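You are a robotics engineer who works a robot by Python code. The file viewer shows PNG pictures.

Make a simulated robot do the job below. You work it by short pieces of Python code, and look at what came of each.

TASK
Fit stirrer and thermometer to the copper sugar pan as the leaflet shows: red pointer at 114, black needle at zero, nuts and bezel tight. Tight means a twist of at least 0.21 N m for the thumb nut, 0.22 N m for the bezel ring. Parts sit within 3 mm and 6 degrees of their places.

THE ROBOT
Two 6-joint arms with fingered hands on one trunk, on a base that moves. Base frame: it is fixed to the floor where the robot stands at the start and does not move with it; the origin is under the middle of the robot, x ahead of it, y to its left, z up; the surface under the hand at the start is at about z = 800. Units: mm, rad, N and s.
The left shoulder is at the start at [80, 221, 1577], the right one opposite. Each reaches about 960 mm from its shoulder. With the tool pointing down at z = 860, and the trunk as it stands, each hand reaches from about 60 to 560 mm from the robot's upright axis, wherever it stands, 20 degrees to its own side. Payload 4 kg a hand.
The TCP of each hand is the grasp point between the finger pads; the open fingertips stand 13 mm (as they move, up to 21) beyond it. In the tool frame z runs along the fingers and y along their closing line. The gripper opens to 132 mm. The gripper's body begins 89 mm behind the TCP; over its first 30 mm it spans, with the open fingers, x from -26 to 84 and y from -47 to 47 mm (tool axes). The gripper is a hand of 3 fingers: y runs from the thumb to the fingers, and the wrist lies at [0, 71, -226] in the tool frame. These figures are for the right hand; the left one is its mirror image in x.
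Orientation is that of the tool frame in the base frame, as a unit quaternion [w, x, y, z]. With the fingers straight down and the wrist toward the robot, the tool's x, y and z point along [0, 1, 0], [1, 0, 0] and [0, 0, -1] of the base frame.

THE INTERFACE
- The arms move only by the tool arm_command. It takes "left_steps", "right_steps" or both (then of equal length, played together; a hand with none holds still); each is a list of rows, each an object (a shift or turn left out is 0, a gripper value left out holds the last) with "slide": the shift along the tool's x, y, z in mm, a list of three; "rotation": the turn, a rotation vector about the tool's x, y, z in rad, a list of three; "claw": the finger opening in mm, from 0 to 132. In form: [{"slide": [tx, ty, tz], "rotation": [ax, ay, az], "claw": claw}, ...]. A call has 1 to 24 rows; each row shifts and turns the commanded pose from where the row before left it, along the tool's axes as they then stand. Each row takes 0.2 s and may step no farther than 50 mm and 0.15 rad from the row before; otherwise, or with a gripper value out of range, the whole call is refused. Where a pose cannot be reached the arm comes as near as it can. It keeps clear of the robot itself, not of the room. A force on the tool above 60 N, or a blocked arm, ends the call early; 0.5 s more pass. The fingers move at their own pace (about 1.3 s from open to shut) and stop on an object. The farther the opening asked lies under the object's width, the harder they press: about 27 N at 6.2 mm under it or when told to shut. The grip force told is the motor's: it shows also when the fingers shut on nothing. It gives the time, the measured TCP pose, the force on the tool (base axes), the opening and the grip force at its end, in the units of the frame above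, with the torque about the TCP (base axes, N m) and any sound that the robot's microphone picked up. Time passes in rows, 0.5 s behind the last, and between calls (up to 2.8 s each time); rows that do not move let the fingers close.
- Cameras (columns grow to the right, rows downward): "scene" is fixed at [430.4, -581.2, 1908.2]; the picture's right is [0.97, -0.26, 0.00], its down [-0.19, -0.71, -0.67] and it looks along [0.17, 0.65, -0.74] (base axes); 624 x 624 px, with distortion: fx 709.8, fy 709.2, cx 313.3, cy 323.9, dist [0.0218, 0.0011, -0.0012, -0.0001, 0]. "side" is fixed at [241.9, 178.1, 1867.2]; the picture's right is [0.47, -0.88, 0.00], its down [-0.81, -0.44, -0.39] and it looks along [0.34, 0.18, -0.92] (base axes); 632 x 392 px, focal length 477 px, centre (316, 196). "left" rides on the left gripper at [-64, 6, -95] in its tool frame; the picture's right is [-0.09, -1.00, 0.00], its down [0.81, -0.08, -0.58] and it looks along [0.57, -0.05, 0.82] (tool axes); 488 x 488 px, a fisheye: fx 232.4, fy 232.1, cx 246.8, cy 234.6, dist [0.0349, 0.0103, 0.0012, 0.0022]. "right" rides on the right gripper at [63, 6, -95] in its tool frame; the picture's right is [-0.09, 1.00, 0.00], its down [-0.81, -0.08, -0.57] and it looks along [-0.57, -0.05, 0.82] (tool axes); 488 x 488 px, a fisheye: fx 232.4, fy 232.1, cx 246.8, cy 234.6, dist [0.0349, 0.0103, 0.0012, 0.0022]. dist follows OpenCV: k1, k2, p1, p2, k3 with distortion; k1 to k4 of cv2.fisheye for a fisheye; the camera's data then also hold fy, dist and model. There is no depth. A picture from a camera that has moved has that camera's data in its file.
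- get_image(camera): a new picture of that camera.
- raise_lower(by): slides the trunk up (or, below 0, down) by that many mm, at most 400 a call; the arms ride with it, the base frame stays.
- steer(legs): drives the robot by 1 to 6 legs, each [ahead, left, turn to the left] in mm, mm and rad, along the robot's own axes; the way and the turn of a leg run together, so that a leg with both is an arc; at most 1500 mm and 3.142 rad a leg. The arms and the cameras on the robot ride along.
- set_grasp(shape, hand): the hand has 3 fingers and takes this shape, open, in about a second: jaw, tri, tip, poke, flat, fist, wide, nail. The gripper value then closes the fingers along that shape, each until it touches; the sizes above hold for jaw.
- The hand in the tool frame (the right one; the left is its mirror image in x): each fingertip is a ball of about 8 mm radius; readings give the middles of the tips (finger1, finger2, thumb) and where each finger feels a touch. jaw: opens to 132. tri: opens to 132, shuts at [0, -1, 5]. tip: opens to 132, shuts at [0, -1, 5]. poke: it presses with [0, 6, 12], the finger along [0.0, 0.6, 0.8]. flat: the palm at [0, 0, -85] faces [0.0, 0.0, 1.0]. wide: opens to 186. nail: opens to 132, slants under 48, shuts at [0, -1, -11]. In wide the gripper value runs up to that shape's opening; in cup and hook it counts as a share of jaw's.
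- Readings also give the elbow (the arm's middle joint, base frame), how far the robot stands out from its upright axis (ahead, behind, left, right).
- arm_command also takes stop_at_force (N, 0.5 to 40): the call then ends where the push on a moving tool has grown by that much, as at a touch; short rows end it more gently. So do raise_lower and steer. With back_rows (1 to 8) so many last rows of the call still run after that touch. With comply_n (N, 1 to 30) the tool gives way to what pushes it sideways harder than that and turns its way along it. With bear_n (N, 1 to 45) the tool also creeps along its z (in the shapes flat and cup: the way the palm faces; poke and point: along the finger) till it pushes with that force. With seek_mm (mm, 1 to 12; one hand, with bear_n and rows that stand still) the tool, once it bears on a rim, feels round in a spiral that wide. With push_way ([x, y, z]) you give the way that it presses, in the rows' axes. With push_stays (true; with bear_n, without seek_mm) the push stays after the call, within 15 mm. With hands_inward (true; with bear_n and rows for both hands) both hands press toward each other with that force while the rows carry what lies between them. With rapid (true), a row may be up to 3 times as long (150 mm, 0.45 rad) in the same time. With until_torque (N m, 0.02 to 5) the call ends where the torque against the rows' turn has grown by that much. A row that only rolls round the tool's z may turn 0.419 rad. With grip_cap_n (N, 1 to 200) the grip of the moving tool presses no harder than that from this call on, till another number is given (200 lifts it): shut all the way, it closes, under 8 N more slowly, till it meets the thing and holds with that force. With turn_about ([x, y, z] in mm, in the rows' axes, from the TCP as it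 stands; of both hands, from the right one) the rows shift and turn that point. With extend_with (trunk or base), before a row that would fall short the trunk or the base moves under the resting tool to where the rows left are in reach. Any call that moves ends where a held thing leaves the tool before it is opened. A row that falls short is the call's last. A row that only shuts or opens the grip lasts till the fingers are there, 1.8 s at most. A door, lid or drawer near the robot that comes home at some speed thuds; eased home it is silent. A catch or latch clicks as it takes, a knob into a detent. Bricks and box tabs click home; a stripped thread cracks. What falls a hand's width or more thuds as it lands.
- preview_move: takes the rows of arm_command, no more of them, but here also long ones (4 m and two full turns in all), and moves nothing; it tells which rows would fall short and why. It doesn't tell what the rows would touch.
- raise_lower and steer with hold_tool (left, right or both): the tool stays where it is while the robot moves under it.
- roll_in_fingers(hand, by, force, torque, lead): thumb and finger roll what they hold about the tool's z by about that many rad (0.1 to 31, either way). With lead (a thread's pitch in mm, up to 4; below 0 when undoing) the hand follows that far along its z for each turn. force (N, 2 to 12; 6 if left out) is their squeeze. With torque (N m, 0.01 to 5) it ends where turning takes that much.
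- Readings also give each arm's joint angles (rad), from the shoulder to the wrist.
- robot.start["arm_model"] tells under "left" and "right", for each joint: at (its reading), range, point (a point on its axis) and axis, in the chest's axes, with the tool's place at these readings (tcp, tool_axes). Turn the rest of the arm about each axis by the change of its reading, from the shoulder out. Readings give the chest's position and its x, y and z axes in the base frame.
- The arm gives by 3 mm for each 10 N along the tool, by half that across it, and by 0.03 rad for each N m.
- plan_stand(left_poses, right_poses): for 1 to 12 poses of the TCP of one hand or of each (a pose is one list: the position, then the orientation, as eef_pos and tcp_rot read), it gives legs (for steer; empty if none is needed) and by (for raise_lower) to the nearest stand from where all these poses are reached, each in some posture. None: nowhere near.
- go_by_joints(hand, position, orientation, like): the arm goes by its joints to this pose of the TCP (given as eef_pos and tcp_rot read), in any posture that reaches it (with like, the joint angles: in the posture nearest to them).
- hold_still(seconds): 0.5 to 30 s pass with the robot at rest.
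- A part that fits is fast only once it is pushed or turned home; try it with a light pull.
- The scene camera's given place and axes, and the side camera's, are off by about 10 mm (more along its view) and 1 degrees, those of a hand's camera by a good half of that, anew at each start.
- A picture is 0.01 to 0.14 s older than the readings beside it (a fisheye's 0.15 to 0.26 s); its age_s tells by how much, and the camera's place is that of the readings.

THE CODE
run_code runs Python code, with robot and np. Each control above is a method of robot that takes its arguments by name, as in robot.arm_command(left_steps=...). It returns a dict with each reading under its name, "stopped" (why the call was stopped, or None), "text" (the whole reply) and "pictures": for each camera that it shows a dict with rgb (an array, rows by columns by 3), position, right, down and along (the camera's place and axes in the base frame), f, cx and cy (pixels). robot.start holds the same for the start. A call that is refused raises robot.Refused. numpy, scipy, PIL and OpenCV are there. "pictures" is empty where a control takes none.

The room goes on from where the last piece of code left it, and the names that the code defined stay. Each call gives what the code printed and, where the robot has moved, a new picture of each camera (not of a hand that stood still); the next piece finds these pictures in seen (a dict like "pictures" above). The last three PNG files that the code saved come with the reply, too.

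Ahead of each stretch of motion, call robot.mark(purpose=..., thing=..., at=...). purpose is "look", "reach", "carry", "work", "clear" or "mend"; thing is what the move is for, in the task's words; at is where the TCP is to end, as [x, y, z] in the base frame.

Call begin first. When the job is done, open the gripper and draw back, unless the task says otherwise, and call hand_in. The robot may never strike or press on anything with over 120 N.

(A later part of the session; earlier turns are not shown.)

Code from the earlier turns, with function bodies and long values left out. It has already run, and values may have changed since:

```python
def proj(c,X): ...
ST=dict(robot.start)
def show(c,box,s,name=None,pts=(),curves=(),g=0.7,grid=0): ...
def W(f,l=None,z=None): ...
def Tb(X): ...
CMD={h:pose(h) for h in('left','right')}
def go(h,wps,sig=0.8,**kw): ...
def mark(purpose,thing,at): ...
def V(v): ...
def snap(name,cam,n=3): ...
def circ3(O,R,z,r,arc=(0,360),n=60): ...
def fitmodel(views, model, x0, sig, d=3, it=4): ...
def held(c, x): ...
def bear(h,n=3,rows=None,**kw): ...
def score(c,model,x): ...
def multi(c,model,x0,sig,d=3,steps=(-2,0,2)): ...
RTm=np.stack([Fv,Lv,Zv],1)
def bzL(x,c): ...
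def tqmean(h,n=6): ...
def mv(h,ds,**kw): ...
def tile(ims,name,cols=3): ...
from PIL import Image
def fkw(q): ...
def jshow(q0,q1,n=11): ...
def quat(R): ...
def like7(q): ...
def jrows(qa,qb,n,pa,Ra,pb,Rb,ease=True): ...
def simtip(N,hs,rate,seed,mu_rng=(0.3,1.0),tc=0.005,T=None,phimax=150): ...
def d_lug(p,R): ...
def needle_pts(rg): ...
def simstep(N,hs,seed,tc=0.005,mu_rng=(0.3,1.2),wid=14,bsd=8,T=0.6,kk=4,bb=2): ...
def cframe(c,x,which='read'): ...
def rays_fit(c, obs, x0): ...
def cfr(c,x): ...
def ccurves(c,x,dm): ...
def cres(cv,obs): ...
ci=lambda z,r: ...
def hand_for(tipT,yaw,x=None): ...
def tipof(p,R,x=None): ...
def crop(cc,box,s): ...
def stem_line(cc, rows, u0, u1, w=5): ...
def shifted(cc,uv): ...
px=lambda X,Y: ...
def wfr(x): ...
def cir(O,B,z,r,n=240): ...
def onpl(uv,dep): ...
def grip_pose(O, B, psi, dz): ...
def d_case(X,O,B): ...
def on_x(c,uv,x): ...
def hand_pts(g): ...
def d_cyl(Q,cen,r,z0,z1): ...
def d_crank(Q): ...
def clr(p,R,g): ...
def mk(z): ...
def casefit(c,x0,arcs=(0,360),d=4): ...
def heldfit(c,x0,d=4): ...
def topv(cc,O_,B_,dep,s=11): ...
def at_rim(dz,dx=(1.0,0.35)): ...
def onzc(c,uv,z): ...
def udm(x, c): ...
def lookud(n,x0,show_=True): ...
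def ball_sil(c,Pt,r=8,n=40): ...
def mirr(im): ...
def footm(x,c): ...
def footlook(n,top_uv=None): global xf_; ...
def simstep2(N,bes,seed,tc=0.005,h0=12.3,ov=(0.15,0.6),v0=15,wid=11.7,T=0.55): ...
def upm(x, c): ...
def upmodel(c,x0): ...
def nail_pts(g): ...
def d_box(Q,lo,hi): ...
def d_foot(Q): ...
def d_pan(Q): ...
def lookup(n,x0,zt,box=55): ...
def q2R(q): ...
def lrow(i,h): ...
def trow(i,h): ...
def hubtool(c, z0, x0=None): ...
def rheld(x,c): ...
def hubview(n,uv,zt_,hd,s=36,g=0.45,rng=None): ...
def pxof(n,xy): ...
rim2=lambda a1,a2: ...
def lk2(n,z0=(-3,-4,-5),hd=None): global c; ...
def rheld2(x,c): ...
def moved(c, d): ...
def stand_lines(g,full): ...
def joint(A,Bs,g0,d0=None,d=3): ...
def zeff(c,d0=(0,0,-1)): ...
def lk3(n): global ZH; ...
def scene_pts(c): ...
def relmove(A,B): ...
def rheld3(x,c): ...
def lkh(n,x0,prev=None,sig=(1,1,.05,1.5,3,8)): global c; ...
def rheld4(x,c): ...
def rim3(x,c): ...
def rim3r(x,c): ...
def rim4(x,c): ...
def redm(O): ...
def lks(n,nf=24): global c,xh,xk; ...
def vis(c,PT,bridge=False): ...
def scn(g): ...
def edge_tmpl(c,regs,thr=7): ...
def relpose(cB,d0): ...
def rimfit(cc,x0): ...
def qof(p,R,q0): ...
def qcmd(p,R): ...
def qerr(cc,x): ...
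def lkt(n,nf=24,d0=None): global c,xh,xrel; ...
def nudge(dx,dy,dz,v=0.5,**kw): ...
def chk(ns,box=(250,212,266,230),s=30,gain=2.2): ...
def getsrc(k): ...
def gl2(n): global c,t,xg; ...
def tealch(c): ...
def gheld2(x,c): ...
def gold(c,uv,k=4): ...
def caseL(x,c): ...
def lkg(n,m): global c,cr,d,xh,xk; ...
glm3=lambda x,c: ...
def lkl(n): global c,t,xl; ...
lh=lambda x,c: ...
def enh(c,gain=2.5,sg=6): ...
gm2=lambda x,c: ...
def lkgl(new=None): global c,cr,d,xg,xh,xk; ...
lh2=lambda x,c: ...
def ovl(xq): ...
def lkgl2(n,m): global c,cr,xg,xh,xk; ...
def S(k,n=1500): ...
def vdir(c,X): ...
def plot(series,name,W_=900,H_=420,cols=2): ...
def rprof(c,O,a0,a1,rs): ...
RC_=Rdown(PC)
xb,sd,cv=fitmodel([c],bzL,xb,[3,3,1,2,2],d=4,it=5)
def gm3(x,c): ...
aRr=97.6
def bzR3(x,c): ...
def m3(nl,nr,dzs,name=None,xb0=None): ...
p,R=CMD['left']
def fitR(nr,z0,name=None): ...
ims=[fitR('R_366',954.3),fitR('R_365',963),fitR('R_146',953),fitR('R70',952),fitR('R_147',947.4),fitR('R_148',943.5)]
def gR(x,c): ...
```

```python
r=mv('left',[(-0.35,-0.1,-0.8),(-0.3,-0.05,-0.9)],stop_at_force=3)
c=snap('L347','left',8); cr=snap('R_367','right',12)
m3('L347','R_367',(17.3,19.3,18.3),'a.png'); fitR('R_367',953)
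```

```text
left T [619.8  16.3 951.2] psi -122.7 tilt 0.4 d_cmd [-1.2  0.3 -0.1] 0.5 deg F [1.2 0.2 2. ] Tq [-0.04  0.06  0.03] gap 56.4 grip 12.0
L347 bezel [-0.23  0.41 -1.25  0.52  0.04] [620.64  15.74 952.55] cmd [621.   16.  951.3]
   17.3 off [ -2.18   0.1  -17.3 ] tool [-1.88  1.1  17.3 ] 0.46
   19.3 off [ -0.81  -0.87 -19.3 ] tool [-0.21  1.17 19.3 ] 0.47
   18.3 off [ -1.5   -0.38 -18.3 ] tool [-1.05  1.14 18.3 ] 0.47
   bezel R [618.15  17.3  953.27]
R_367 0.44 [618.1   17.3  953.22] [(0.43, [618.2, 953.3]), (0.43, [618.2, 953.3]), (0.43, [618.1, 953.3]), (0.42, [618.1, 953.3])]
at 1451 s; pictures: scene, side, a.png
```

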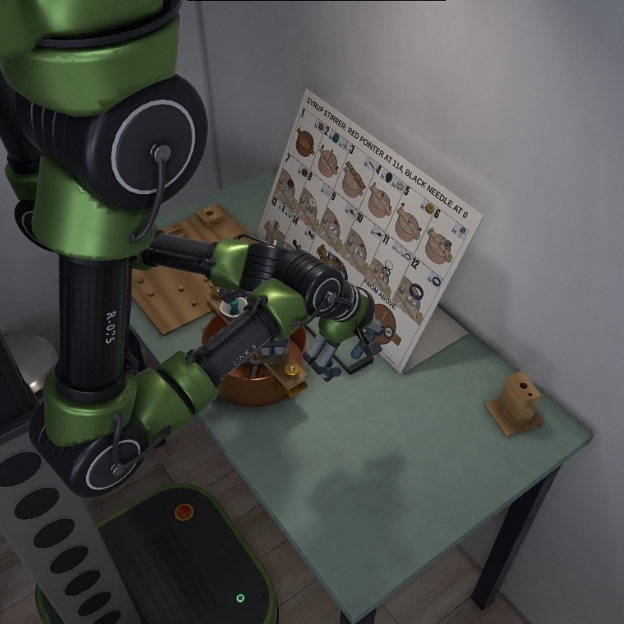

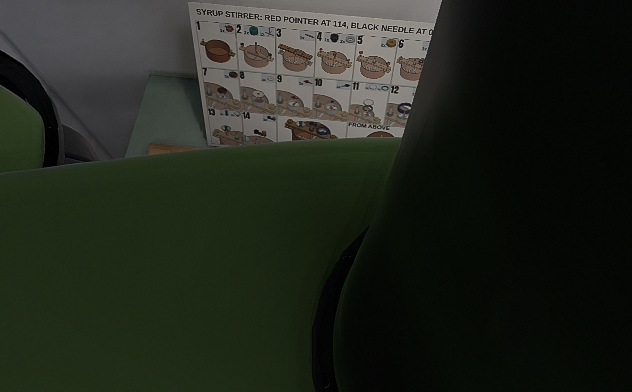

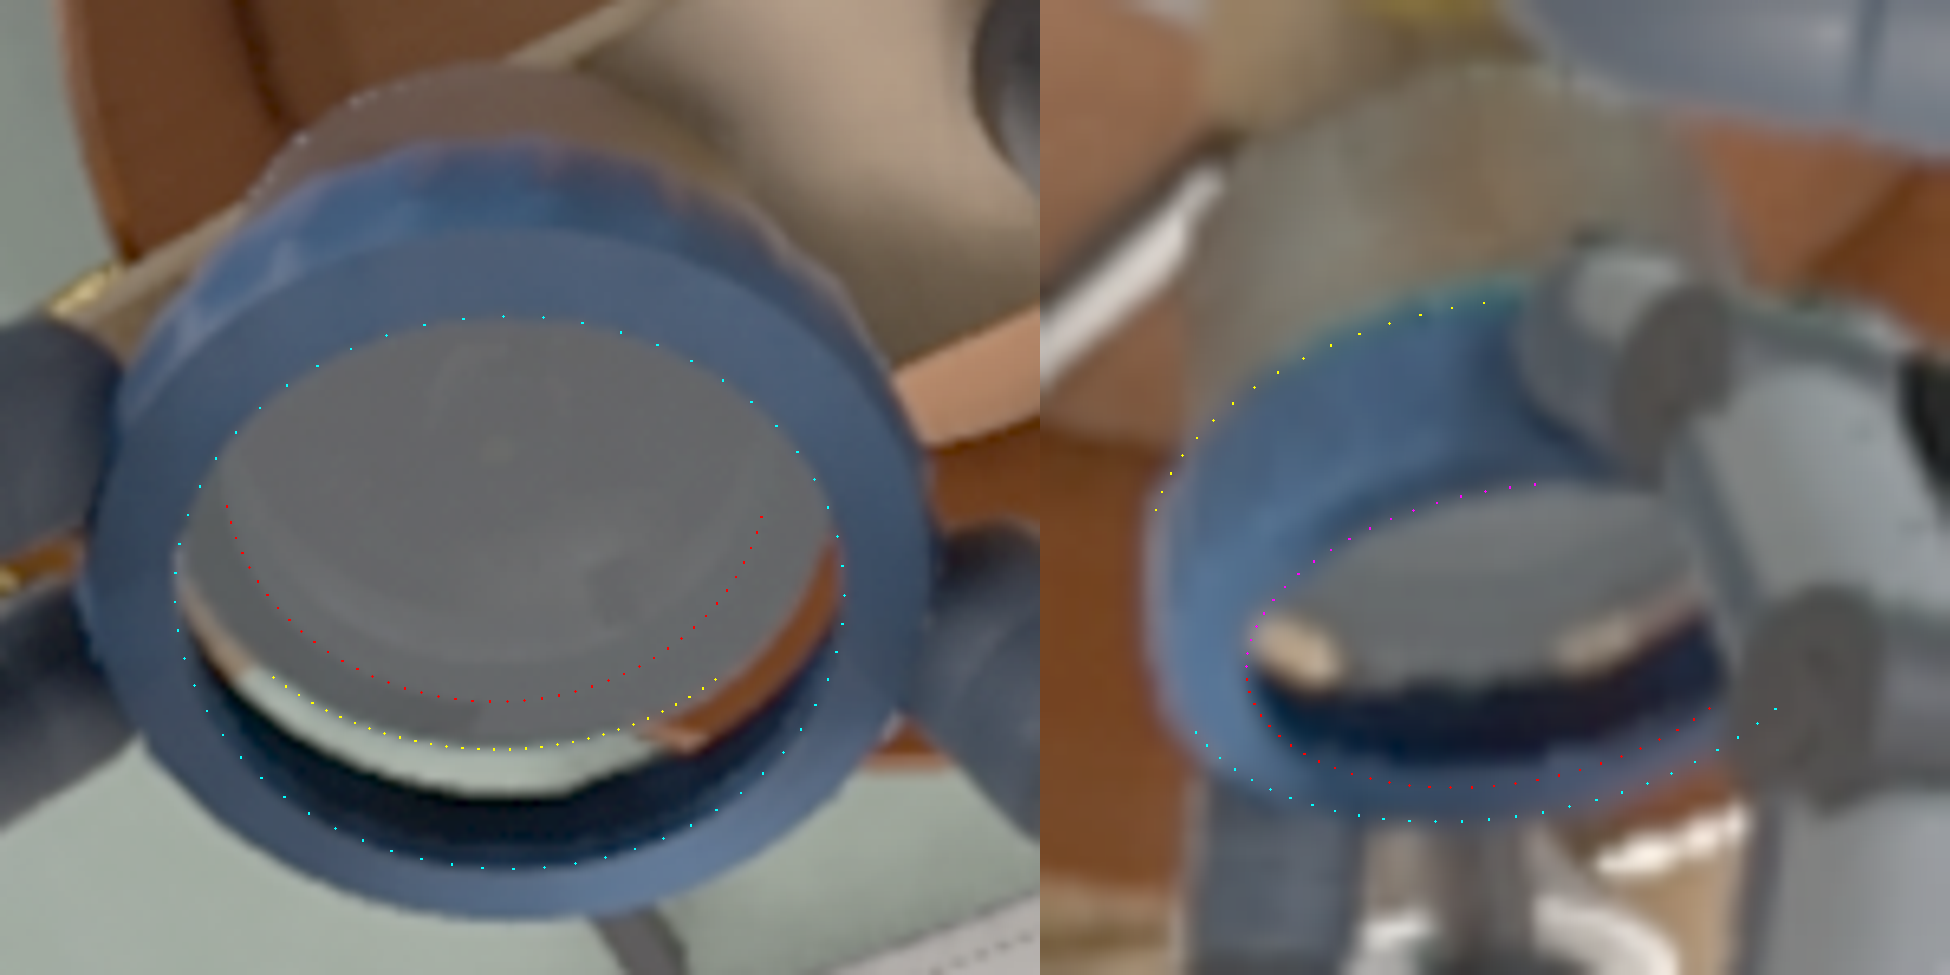

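```python
F,T=tqmean('left',3); rr=np.array([-T[1],T[0]])/max(F[2],0.3)*1000; print('contact at',rr.round(1),np.degrees(np.arctan2(rr[1],rr[0])))
c=snap('L348','left',8); cr=snap('R_368','right',12)
m3('L348','R_368',(17.3,19.3,18.3),'a.png'); fitR('R_368',953)
```

```text
F [0.2  0.42 2.06] T [-0.03  0.04  0.01] sd [0.01 0.01 0.01]
contact at [-17.7 -13.7] -142.25643716352928
L348 bezel [ 0.05  0.31 -1.28  0.29 -1.31] [620.92  15.67 952.58] cmd [621.   16.  951.3]
   17.3 off [  2.63  -1.44 -17.3 ] tool [ 2.99 -0.22 17.3 ] 0.28
   19.3 off [  0.28  -0.23 -19.3 ] tool [ 0.36  0.04 19.3 ] 0.28
   18.3 off [ -0.47   0.2  -18.3 ] tool [-0.5   0.09 18.3 ] 0.29
   bezel R [617.89  17.3  952.09]
R_368 0.49 [617.91  17.3  952.11] [(0.49, [617.9, 952.1]), (0.49, [617.9, 952.1]), (0.49, [617.9, 952.1]), (0.48, [617.9, 952.1])]
at 1453 s; pictures: scene, side, a.png
```

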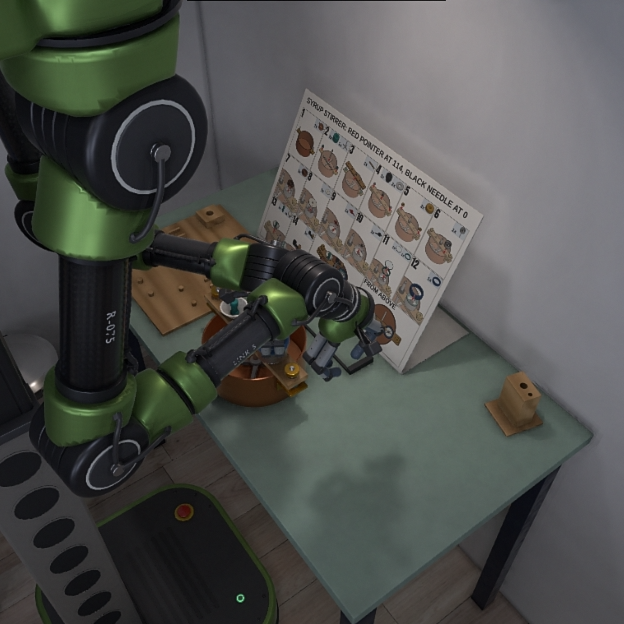

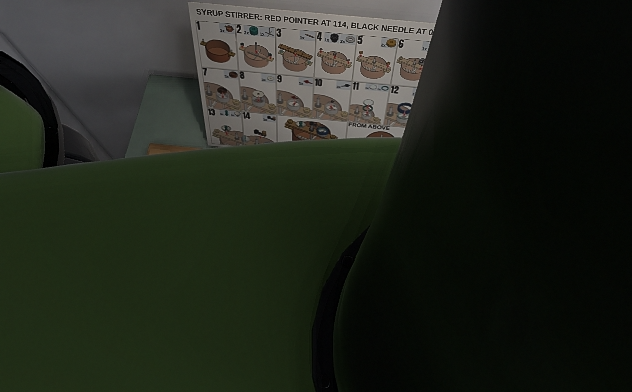

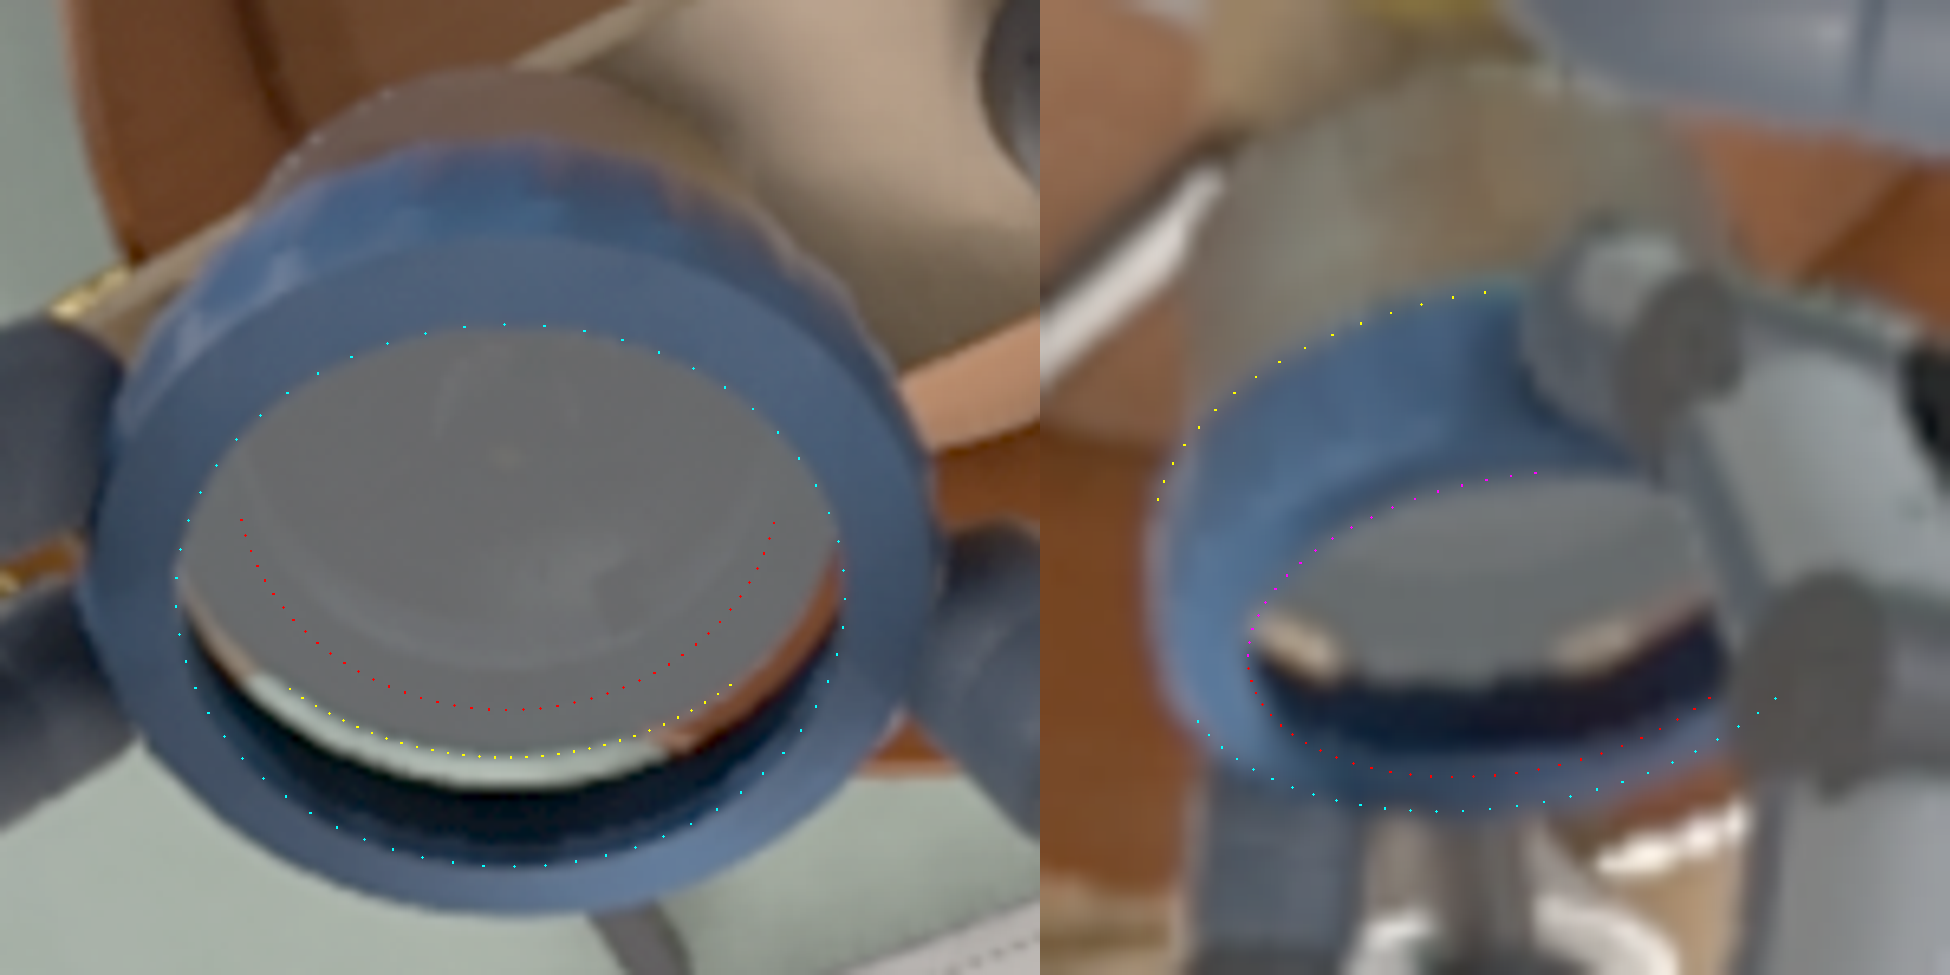

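```python
r=mv('left',[(0,0,1.5),(-0.5,-0.35,0.2),(0,0,0),(0,0,0),(0,0,0)])
c=snap('L349','left',12); cr=snap('R_369','right',12)
m3('L349','R_369',(18.3,20.3,19.3),'a.png'); fitR('R_369',953.5); print(Tb(r['left_mean force']).round(2))
```

```text
left T [620.2  14.7 951.3] psi -122.7 tilt 0.3 d_cmd [-0.4 -0.9 -1.7] 0.5 deg F [ 0.2  0.1 -0.7] Tq [ 0.01 -0.    0.02] gap 56.4 grip 11.7
L349 bezel [-0.27  0.34 -1.24  0.43  0.1 ] [620.14  15.47 954.24] cmd [620.5  15.6 953. ]
   18.3 off [ -0.6    0.96 -18.3 ] tool [-1.02 -0.48 18.3 ] 0.59
   20.3 off [  0.9    0.18 -20.3 ] tool [ 0.66 -0.64 20.3 ] 0.55
   19.3 off [  0.16   0.58 -19.3 ] tool [-0.18 -0.57 19.3 ] 0.58
   bezel R [617.23  17.3  952.57]
R_369 0.43 [617.33  17.3  952.66] [(0.43, [617.3, 952.6]), (0.42, [617.3, 952.7]), (0.42, [617.3, 952.7]), (0.41, [617.3, 952.6])]
[ 0.19 -0.28 -0.05]
at 1454 s; pictures: scene, side, a.png
```

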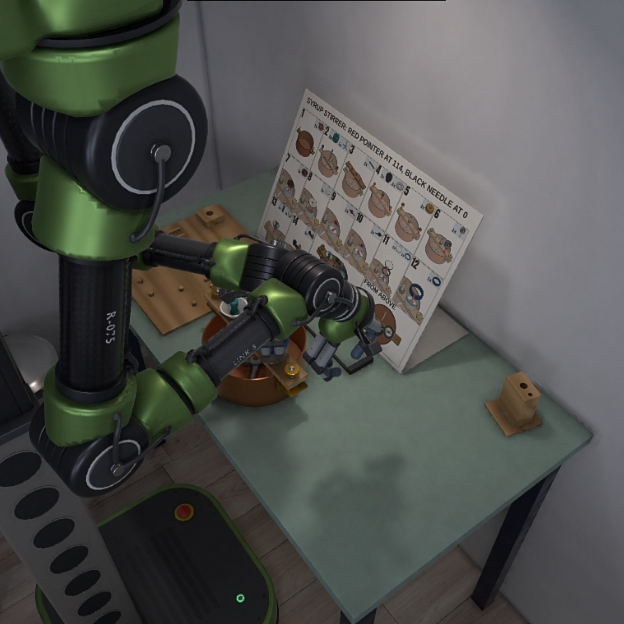

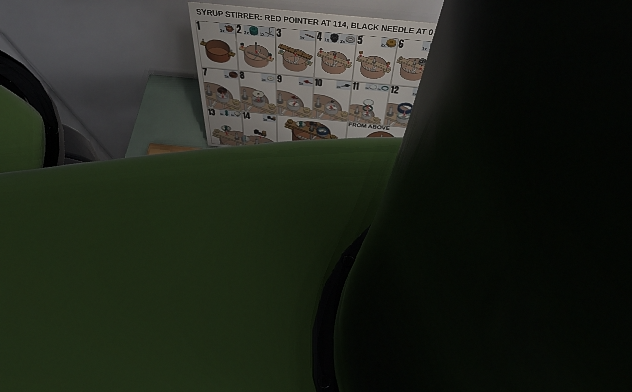

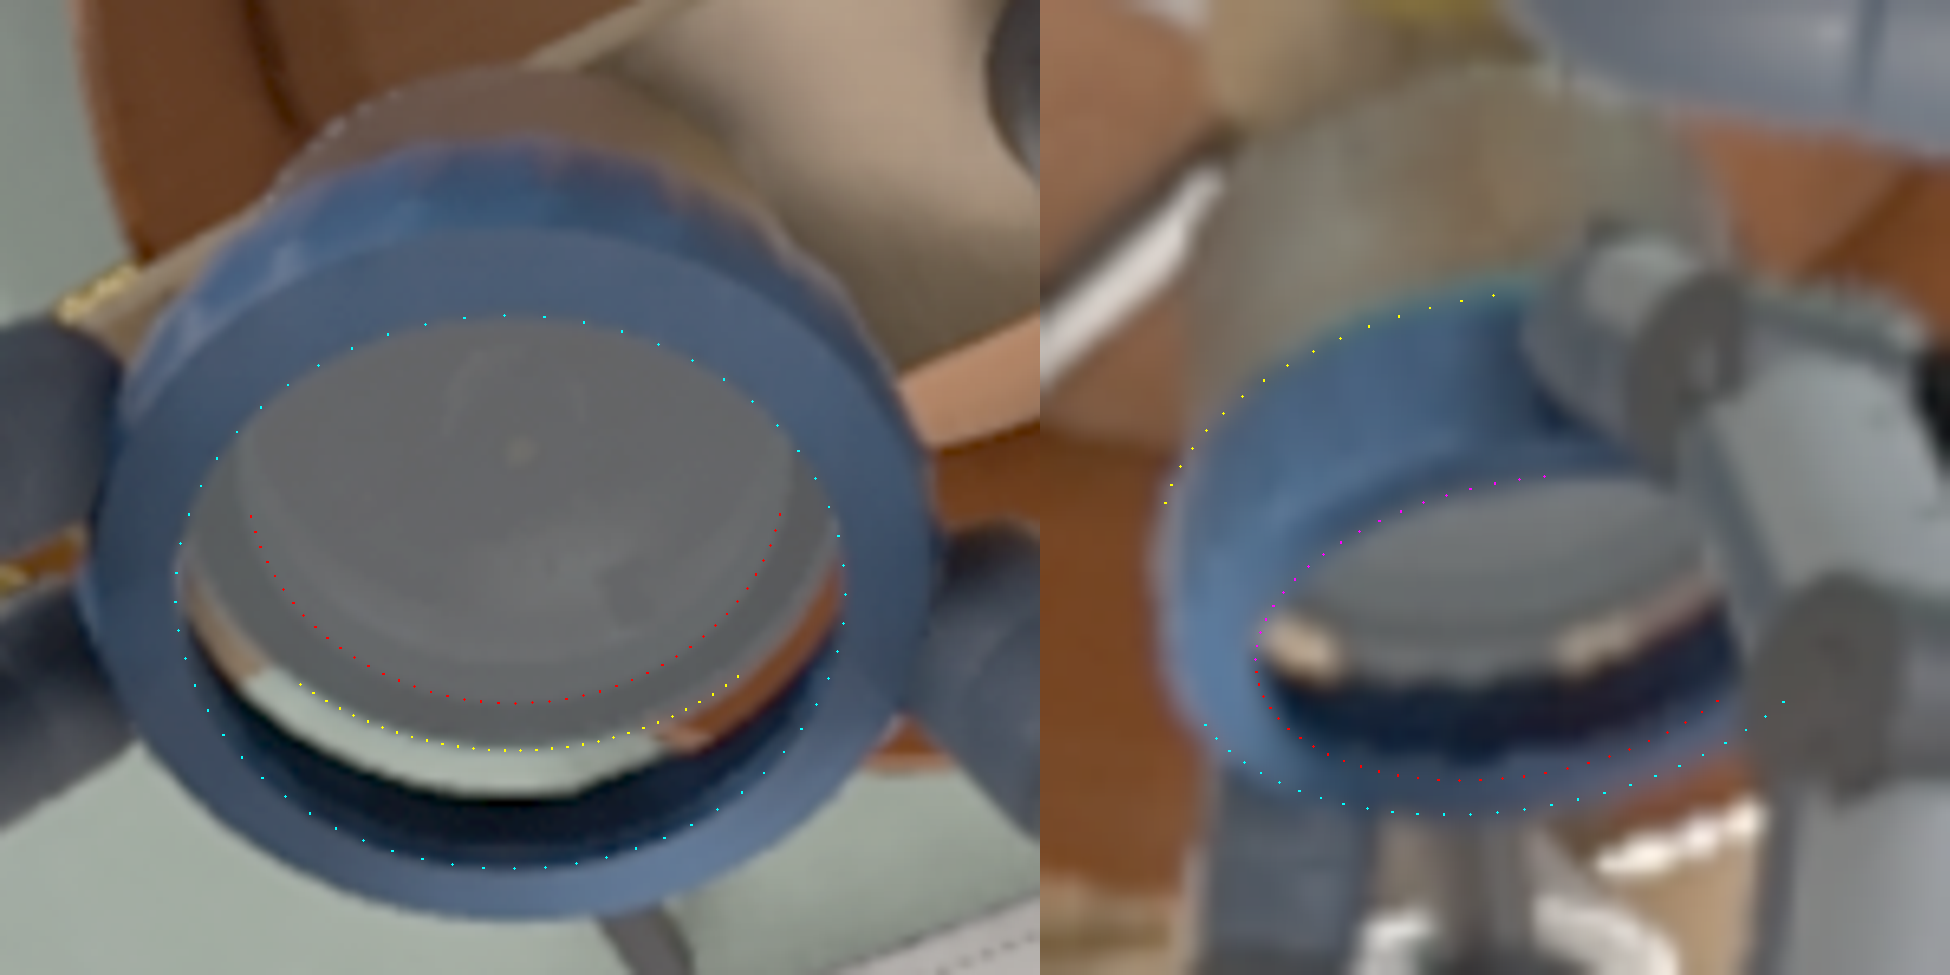

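```python
r=mv('left',[(0.1,0.2,-0.8),(0,0,-0.8),(0,0,-0.8),(0,0,-1.0)]+[(0,0,-1.3)]*5,stop_at_force=2.5)
print(r['text'].split('\n')[0])
F,T=tqmean('left',2); rr=np.array([-T[1],T[0]])/max(F[2],0.3)*1000; print('contact at',rr.round(1),np.degrees(np.arctan2(rr[1],rr[0])))
c=snap('L350','left',12); cr=snap('R_370','right',12)
dz=19.3-(951.6-ST['left_eef_pos'][2])
m3('L350','R_370',(dz-1,dz+1,dz),'a.png'); fitR('R_370',934+dz)
```

```text
STOPPED: stopped in row 9 (left hand): the force on the tool changed by as much as was asked; the commanded pose now lies on the row's line, as far along as the tool got
left T [619.5  17.1 943.7] psi -122.7 tilt 0.4 d_cmd [0. 0. 0.] 0.0 deg F [-0.4  0.1 -1.5] Tq [-0.04  0.05 -0.01] gap 56.0 grip 11.9
clock: 1456.5
F [-0.28 -0.35 -0.34] T [-0.04  0.04  0.01] sd [0.01 0.01 0.01]
contact at [-115.  -151.3] -127.25511870305778
L350 bezel [ 0.1   0.23 -0.62  0.33  0.72] [619.47  16.82 944.32] cmd [619.5  17.1 943.7]
   10.400000000000023 off [  1.94  -1.35 -10.4 ] tool [ 2.43  0.12 10.38] 0.44
   12.400000000000023 off [  2.19  -1.86 -12.4 ] tool [ 2.92  0.43 12.38] 0.13
   11.400000000000023 off [  2.78  -1.82 -11.4 ] tool [ 3.4   0.06 11.38] 0.42
   bezel R [617.76  17.3  945.23]
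R_370 0.55 [617.78  17.3  945.26] [(0.55, [617.8, 945.3]), (0.55, [617.8, 945.2]), (0.54, [617.8, 945.2]), (0.54, [617.8, 945.2])]
at 1458 s; pictures: scene, left, side, a.png
```

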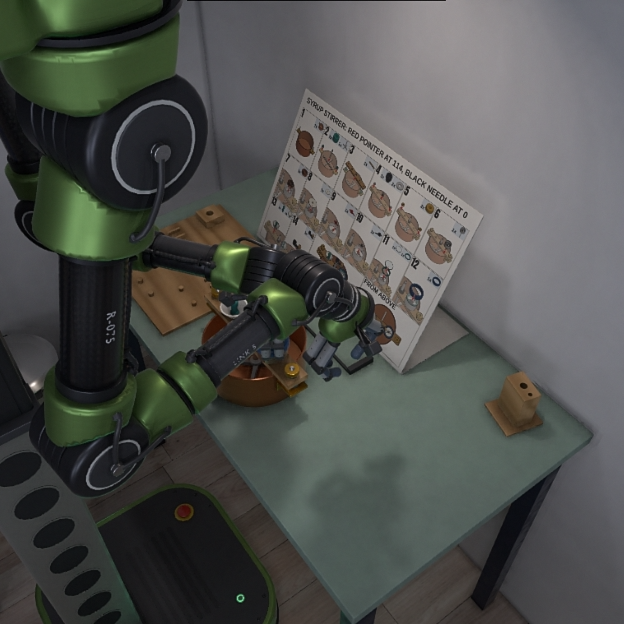

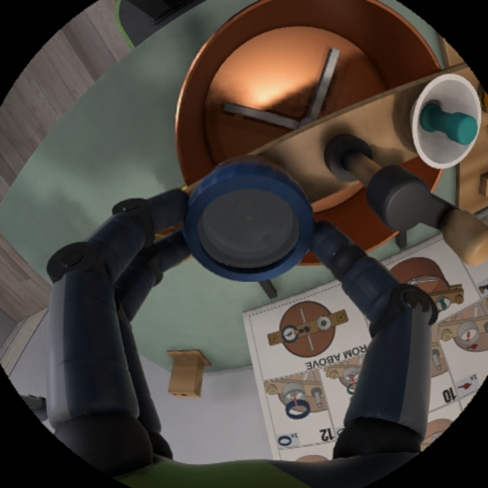

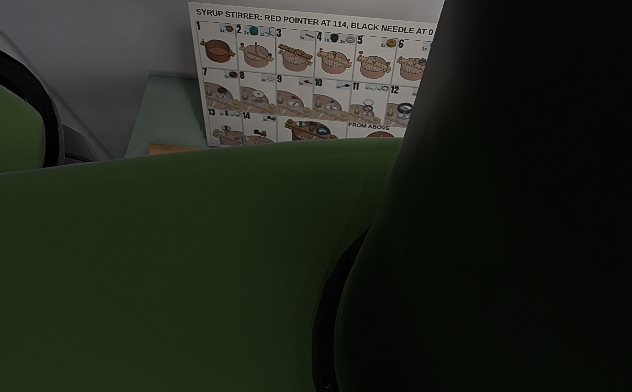

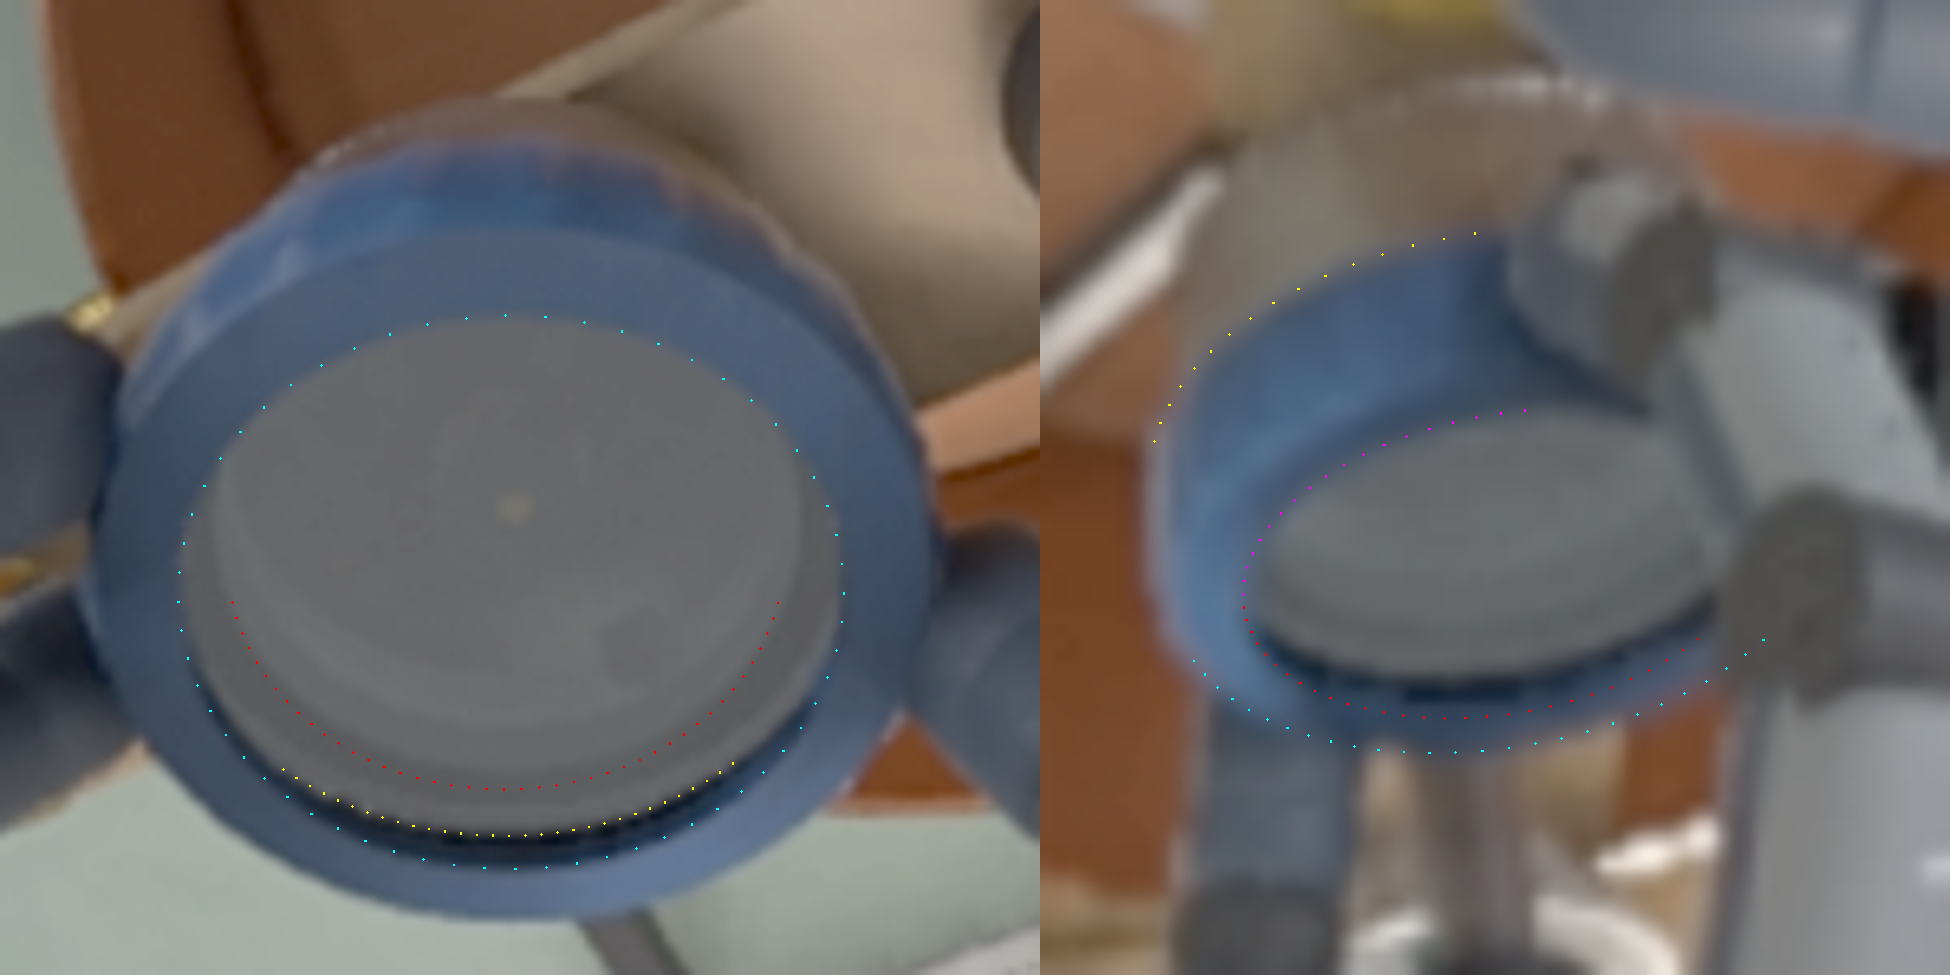

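```python
CMD['left']=(W((620.6,15.8,944.4)),RC_)
mark('mend','bezel ring',W((620.6,15.8,942)))
r=bear('left',4,rows=[{}]*4); print(r['text'].split('\n')[0])
F,T=tqmean('left',3); rr=np.array([-T[1],T[0]])/max(F[2],0.5)*1000; print('contact at',rr.round(1),np.degrees(np.arctan2(rr[1],rr[0])))
c=snap('L351','left',12); cr=snap('R_371','right',12)
m3('L351','R_371',(7,9,8),'a.png'); fitR('R_371',944)
ims=[]
for n in ('R_364','R_369','R_370','R_371','R_148','R_212'):
    c_=V(n); u,v=proj(c_,W((617,17,930))[None])[0]
    ims.append(show(c_,(u-35,v-35,u+35,v+40),9,g=0.6,curves=[proj(c_,circ3(W((617.4,17.3,905.3)),RTm,0,28,(180,360),72)[0])]))
tile(ims,'b.png',3)
```

```text
left T [620.1  16.4 942.1] psi -122.7 tilt 0.3 d_cmd [-0.5  0.6  0. ] 0.5 deg F [-0.7  0.6  5.1] Tq [-0.03  0.06 -0.03] gap 56.0 grip 12.1
[[-12.0, 36.5, 4.8], [12.0, 35.0, 4.9], [0.3, -37.0, 4.4]] [[-11.1, 29.4, 5.4], [10.0, 29.9, 4.6], [-0.9, -30.6, 3.6]] [-0.34, -0.27, 3.65]
clock: 1458.5
F [-0.51  0.72  4.91] T [-0.04  0.03  0.01] sd [0.03 0.01 0.01]
contact at [-5.5 -8.1] -124.09475707701212
L351 bezel [-0.14  0.05 -1.4   0.17  0.61] [620.46  15.83 943.5 ] cmd [620.6  15.8 942.1]
   7 off [-1.25 -0.28 -7.  ] tool [-0.9   0.91  7.  ] 0.32
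   9 off [ 0.64 -0.98 -9.  ] tool [1.07 0.48 9.  ] 0.37
   8 off [-0.27 -0.7  -8.  ] tool [0.15 0.73 8.  ] 0.36
   bezel R [617.96  17.3  944.99]
R_371 0.56 [617.97  17.3  945.01] [(0.55, [618.0, 945.0]), (0.55, [618.0, 945.0]), (0.55, [617.9, 945.0]), (0.55, [618.0, 945.0])]
at 1460 s; pictures: scene, side, a.png, b.png
```

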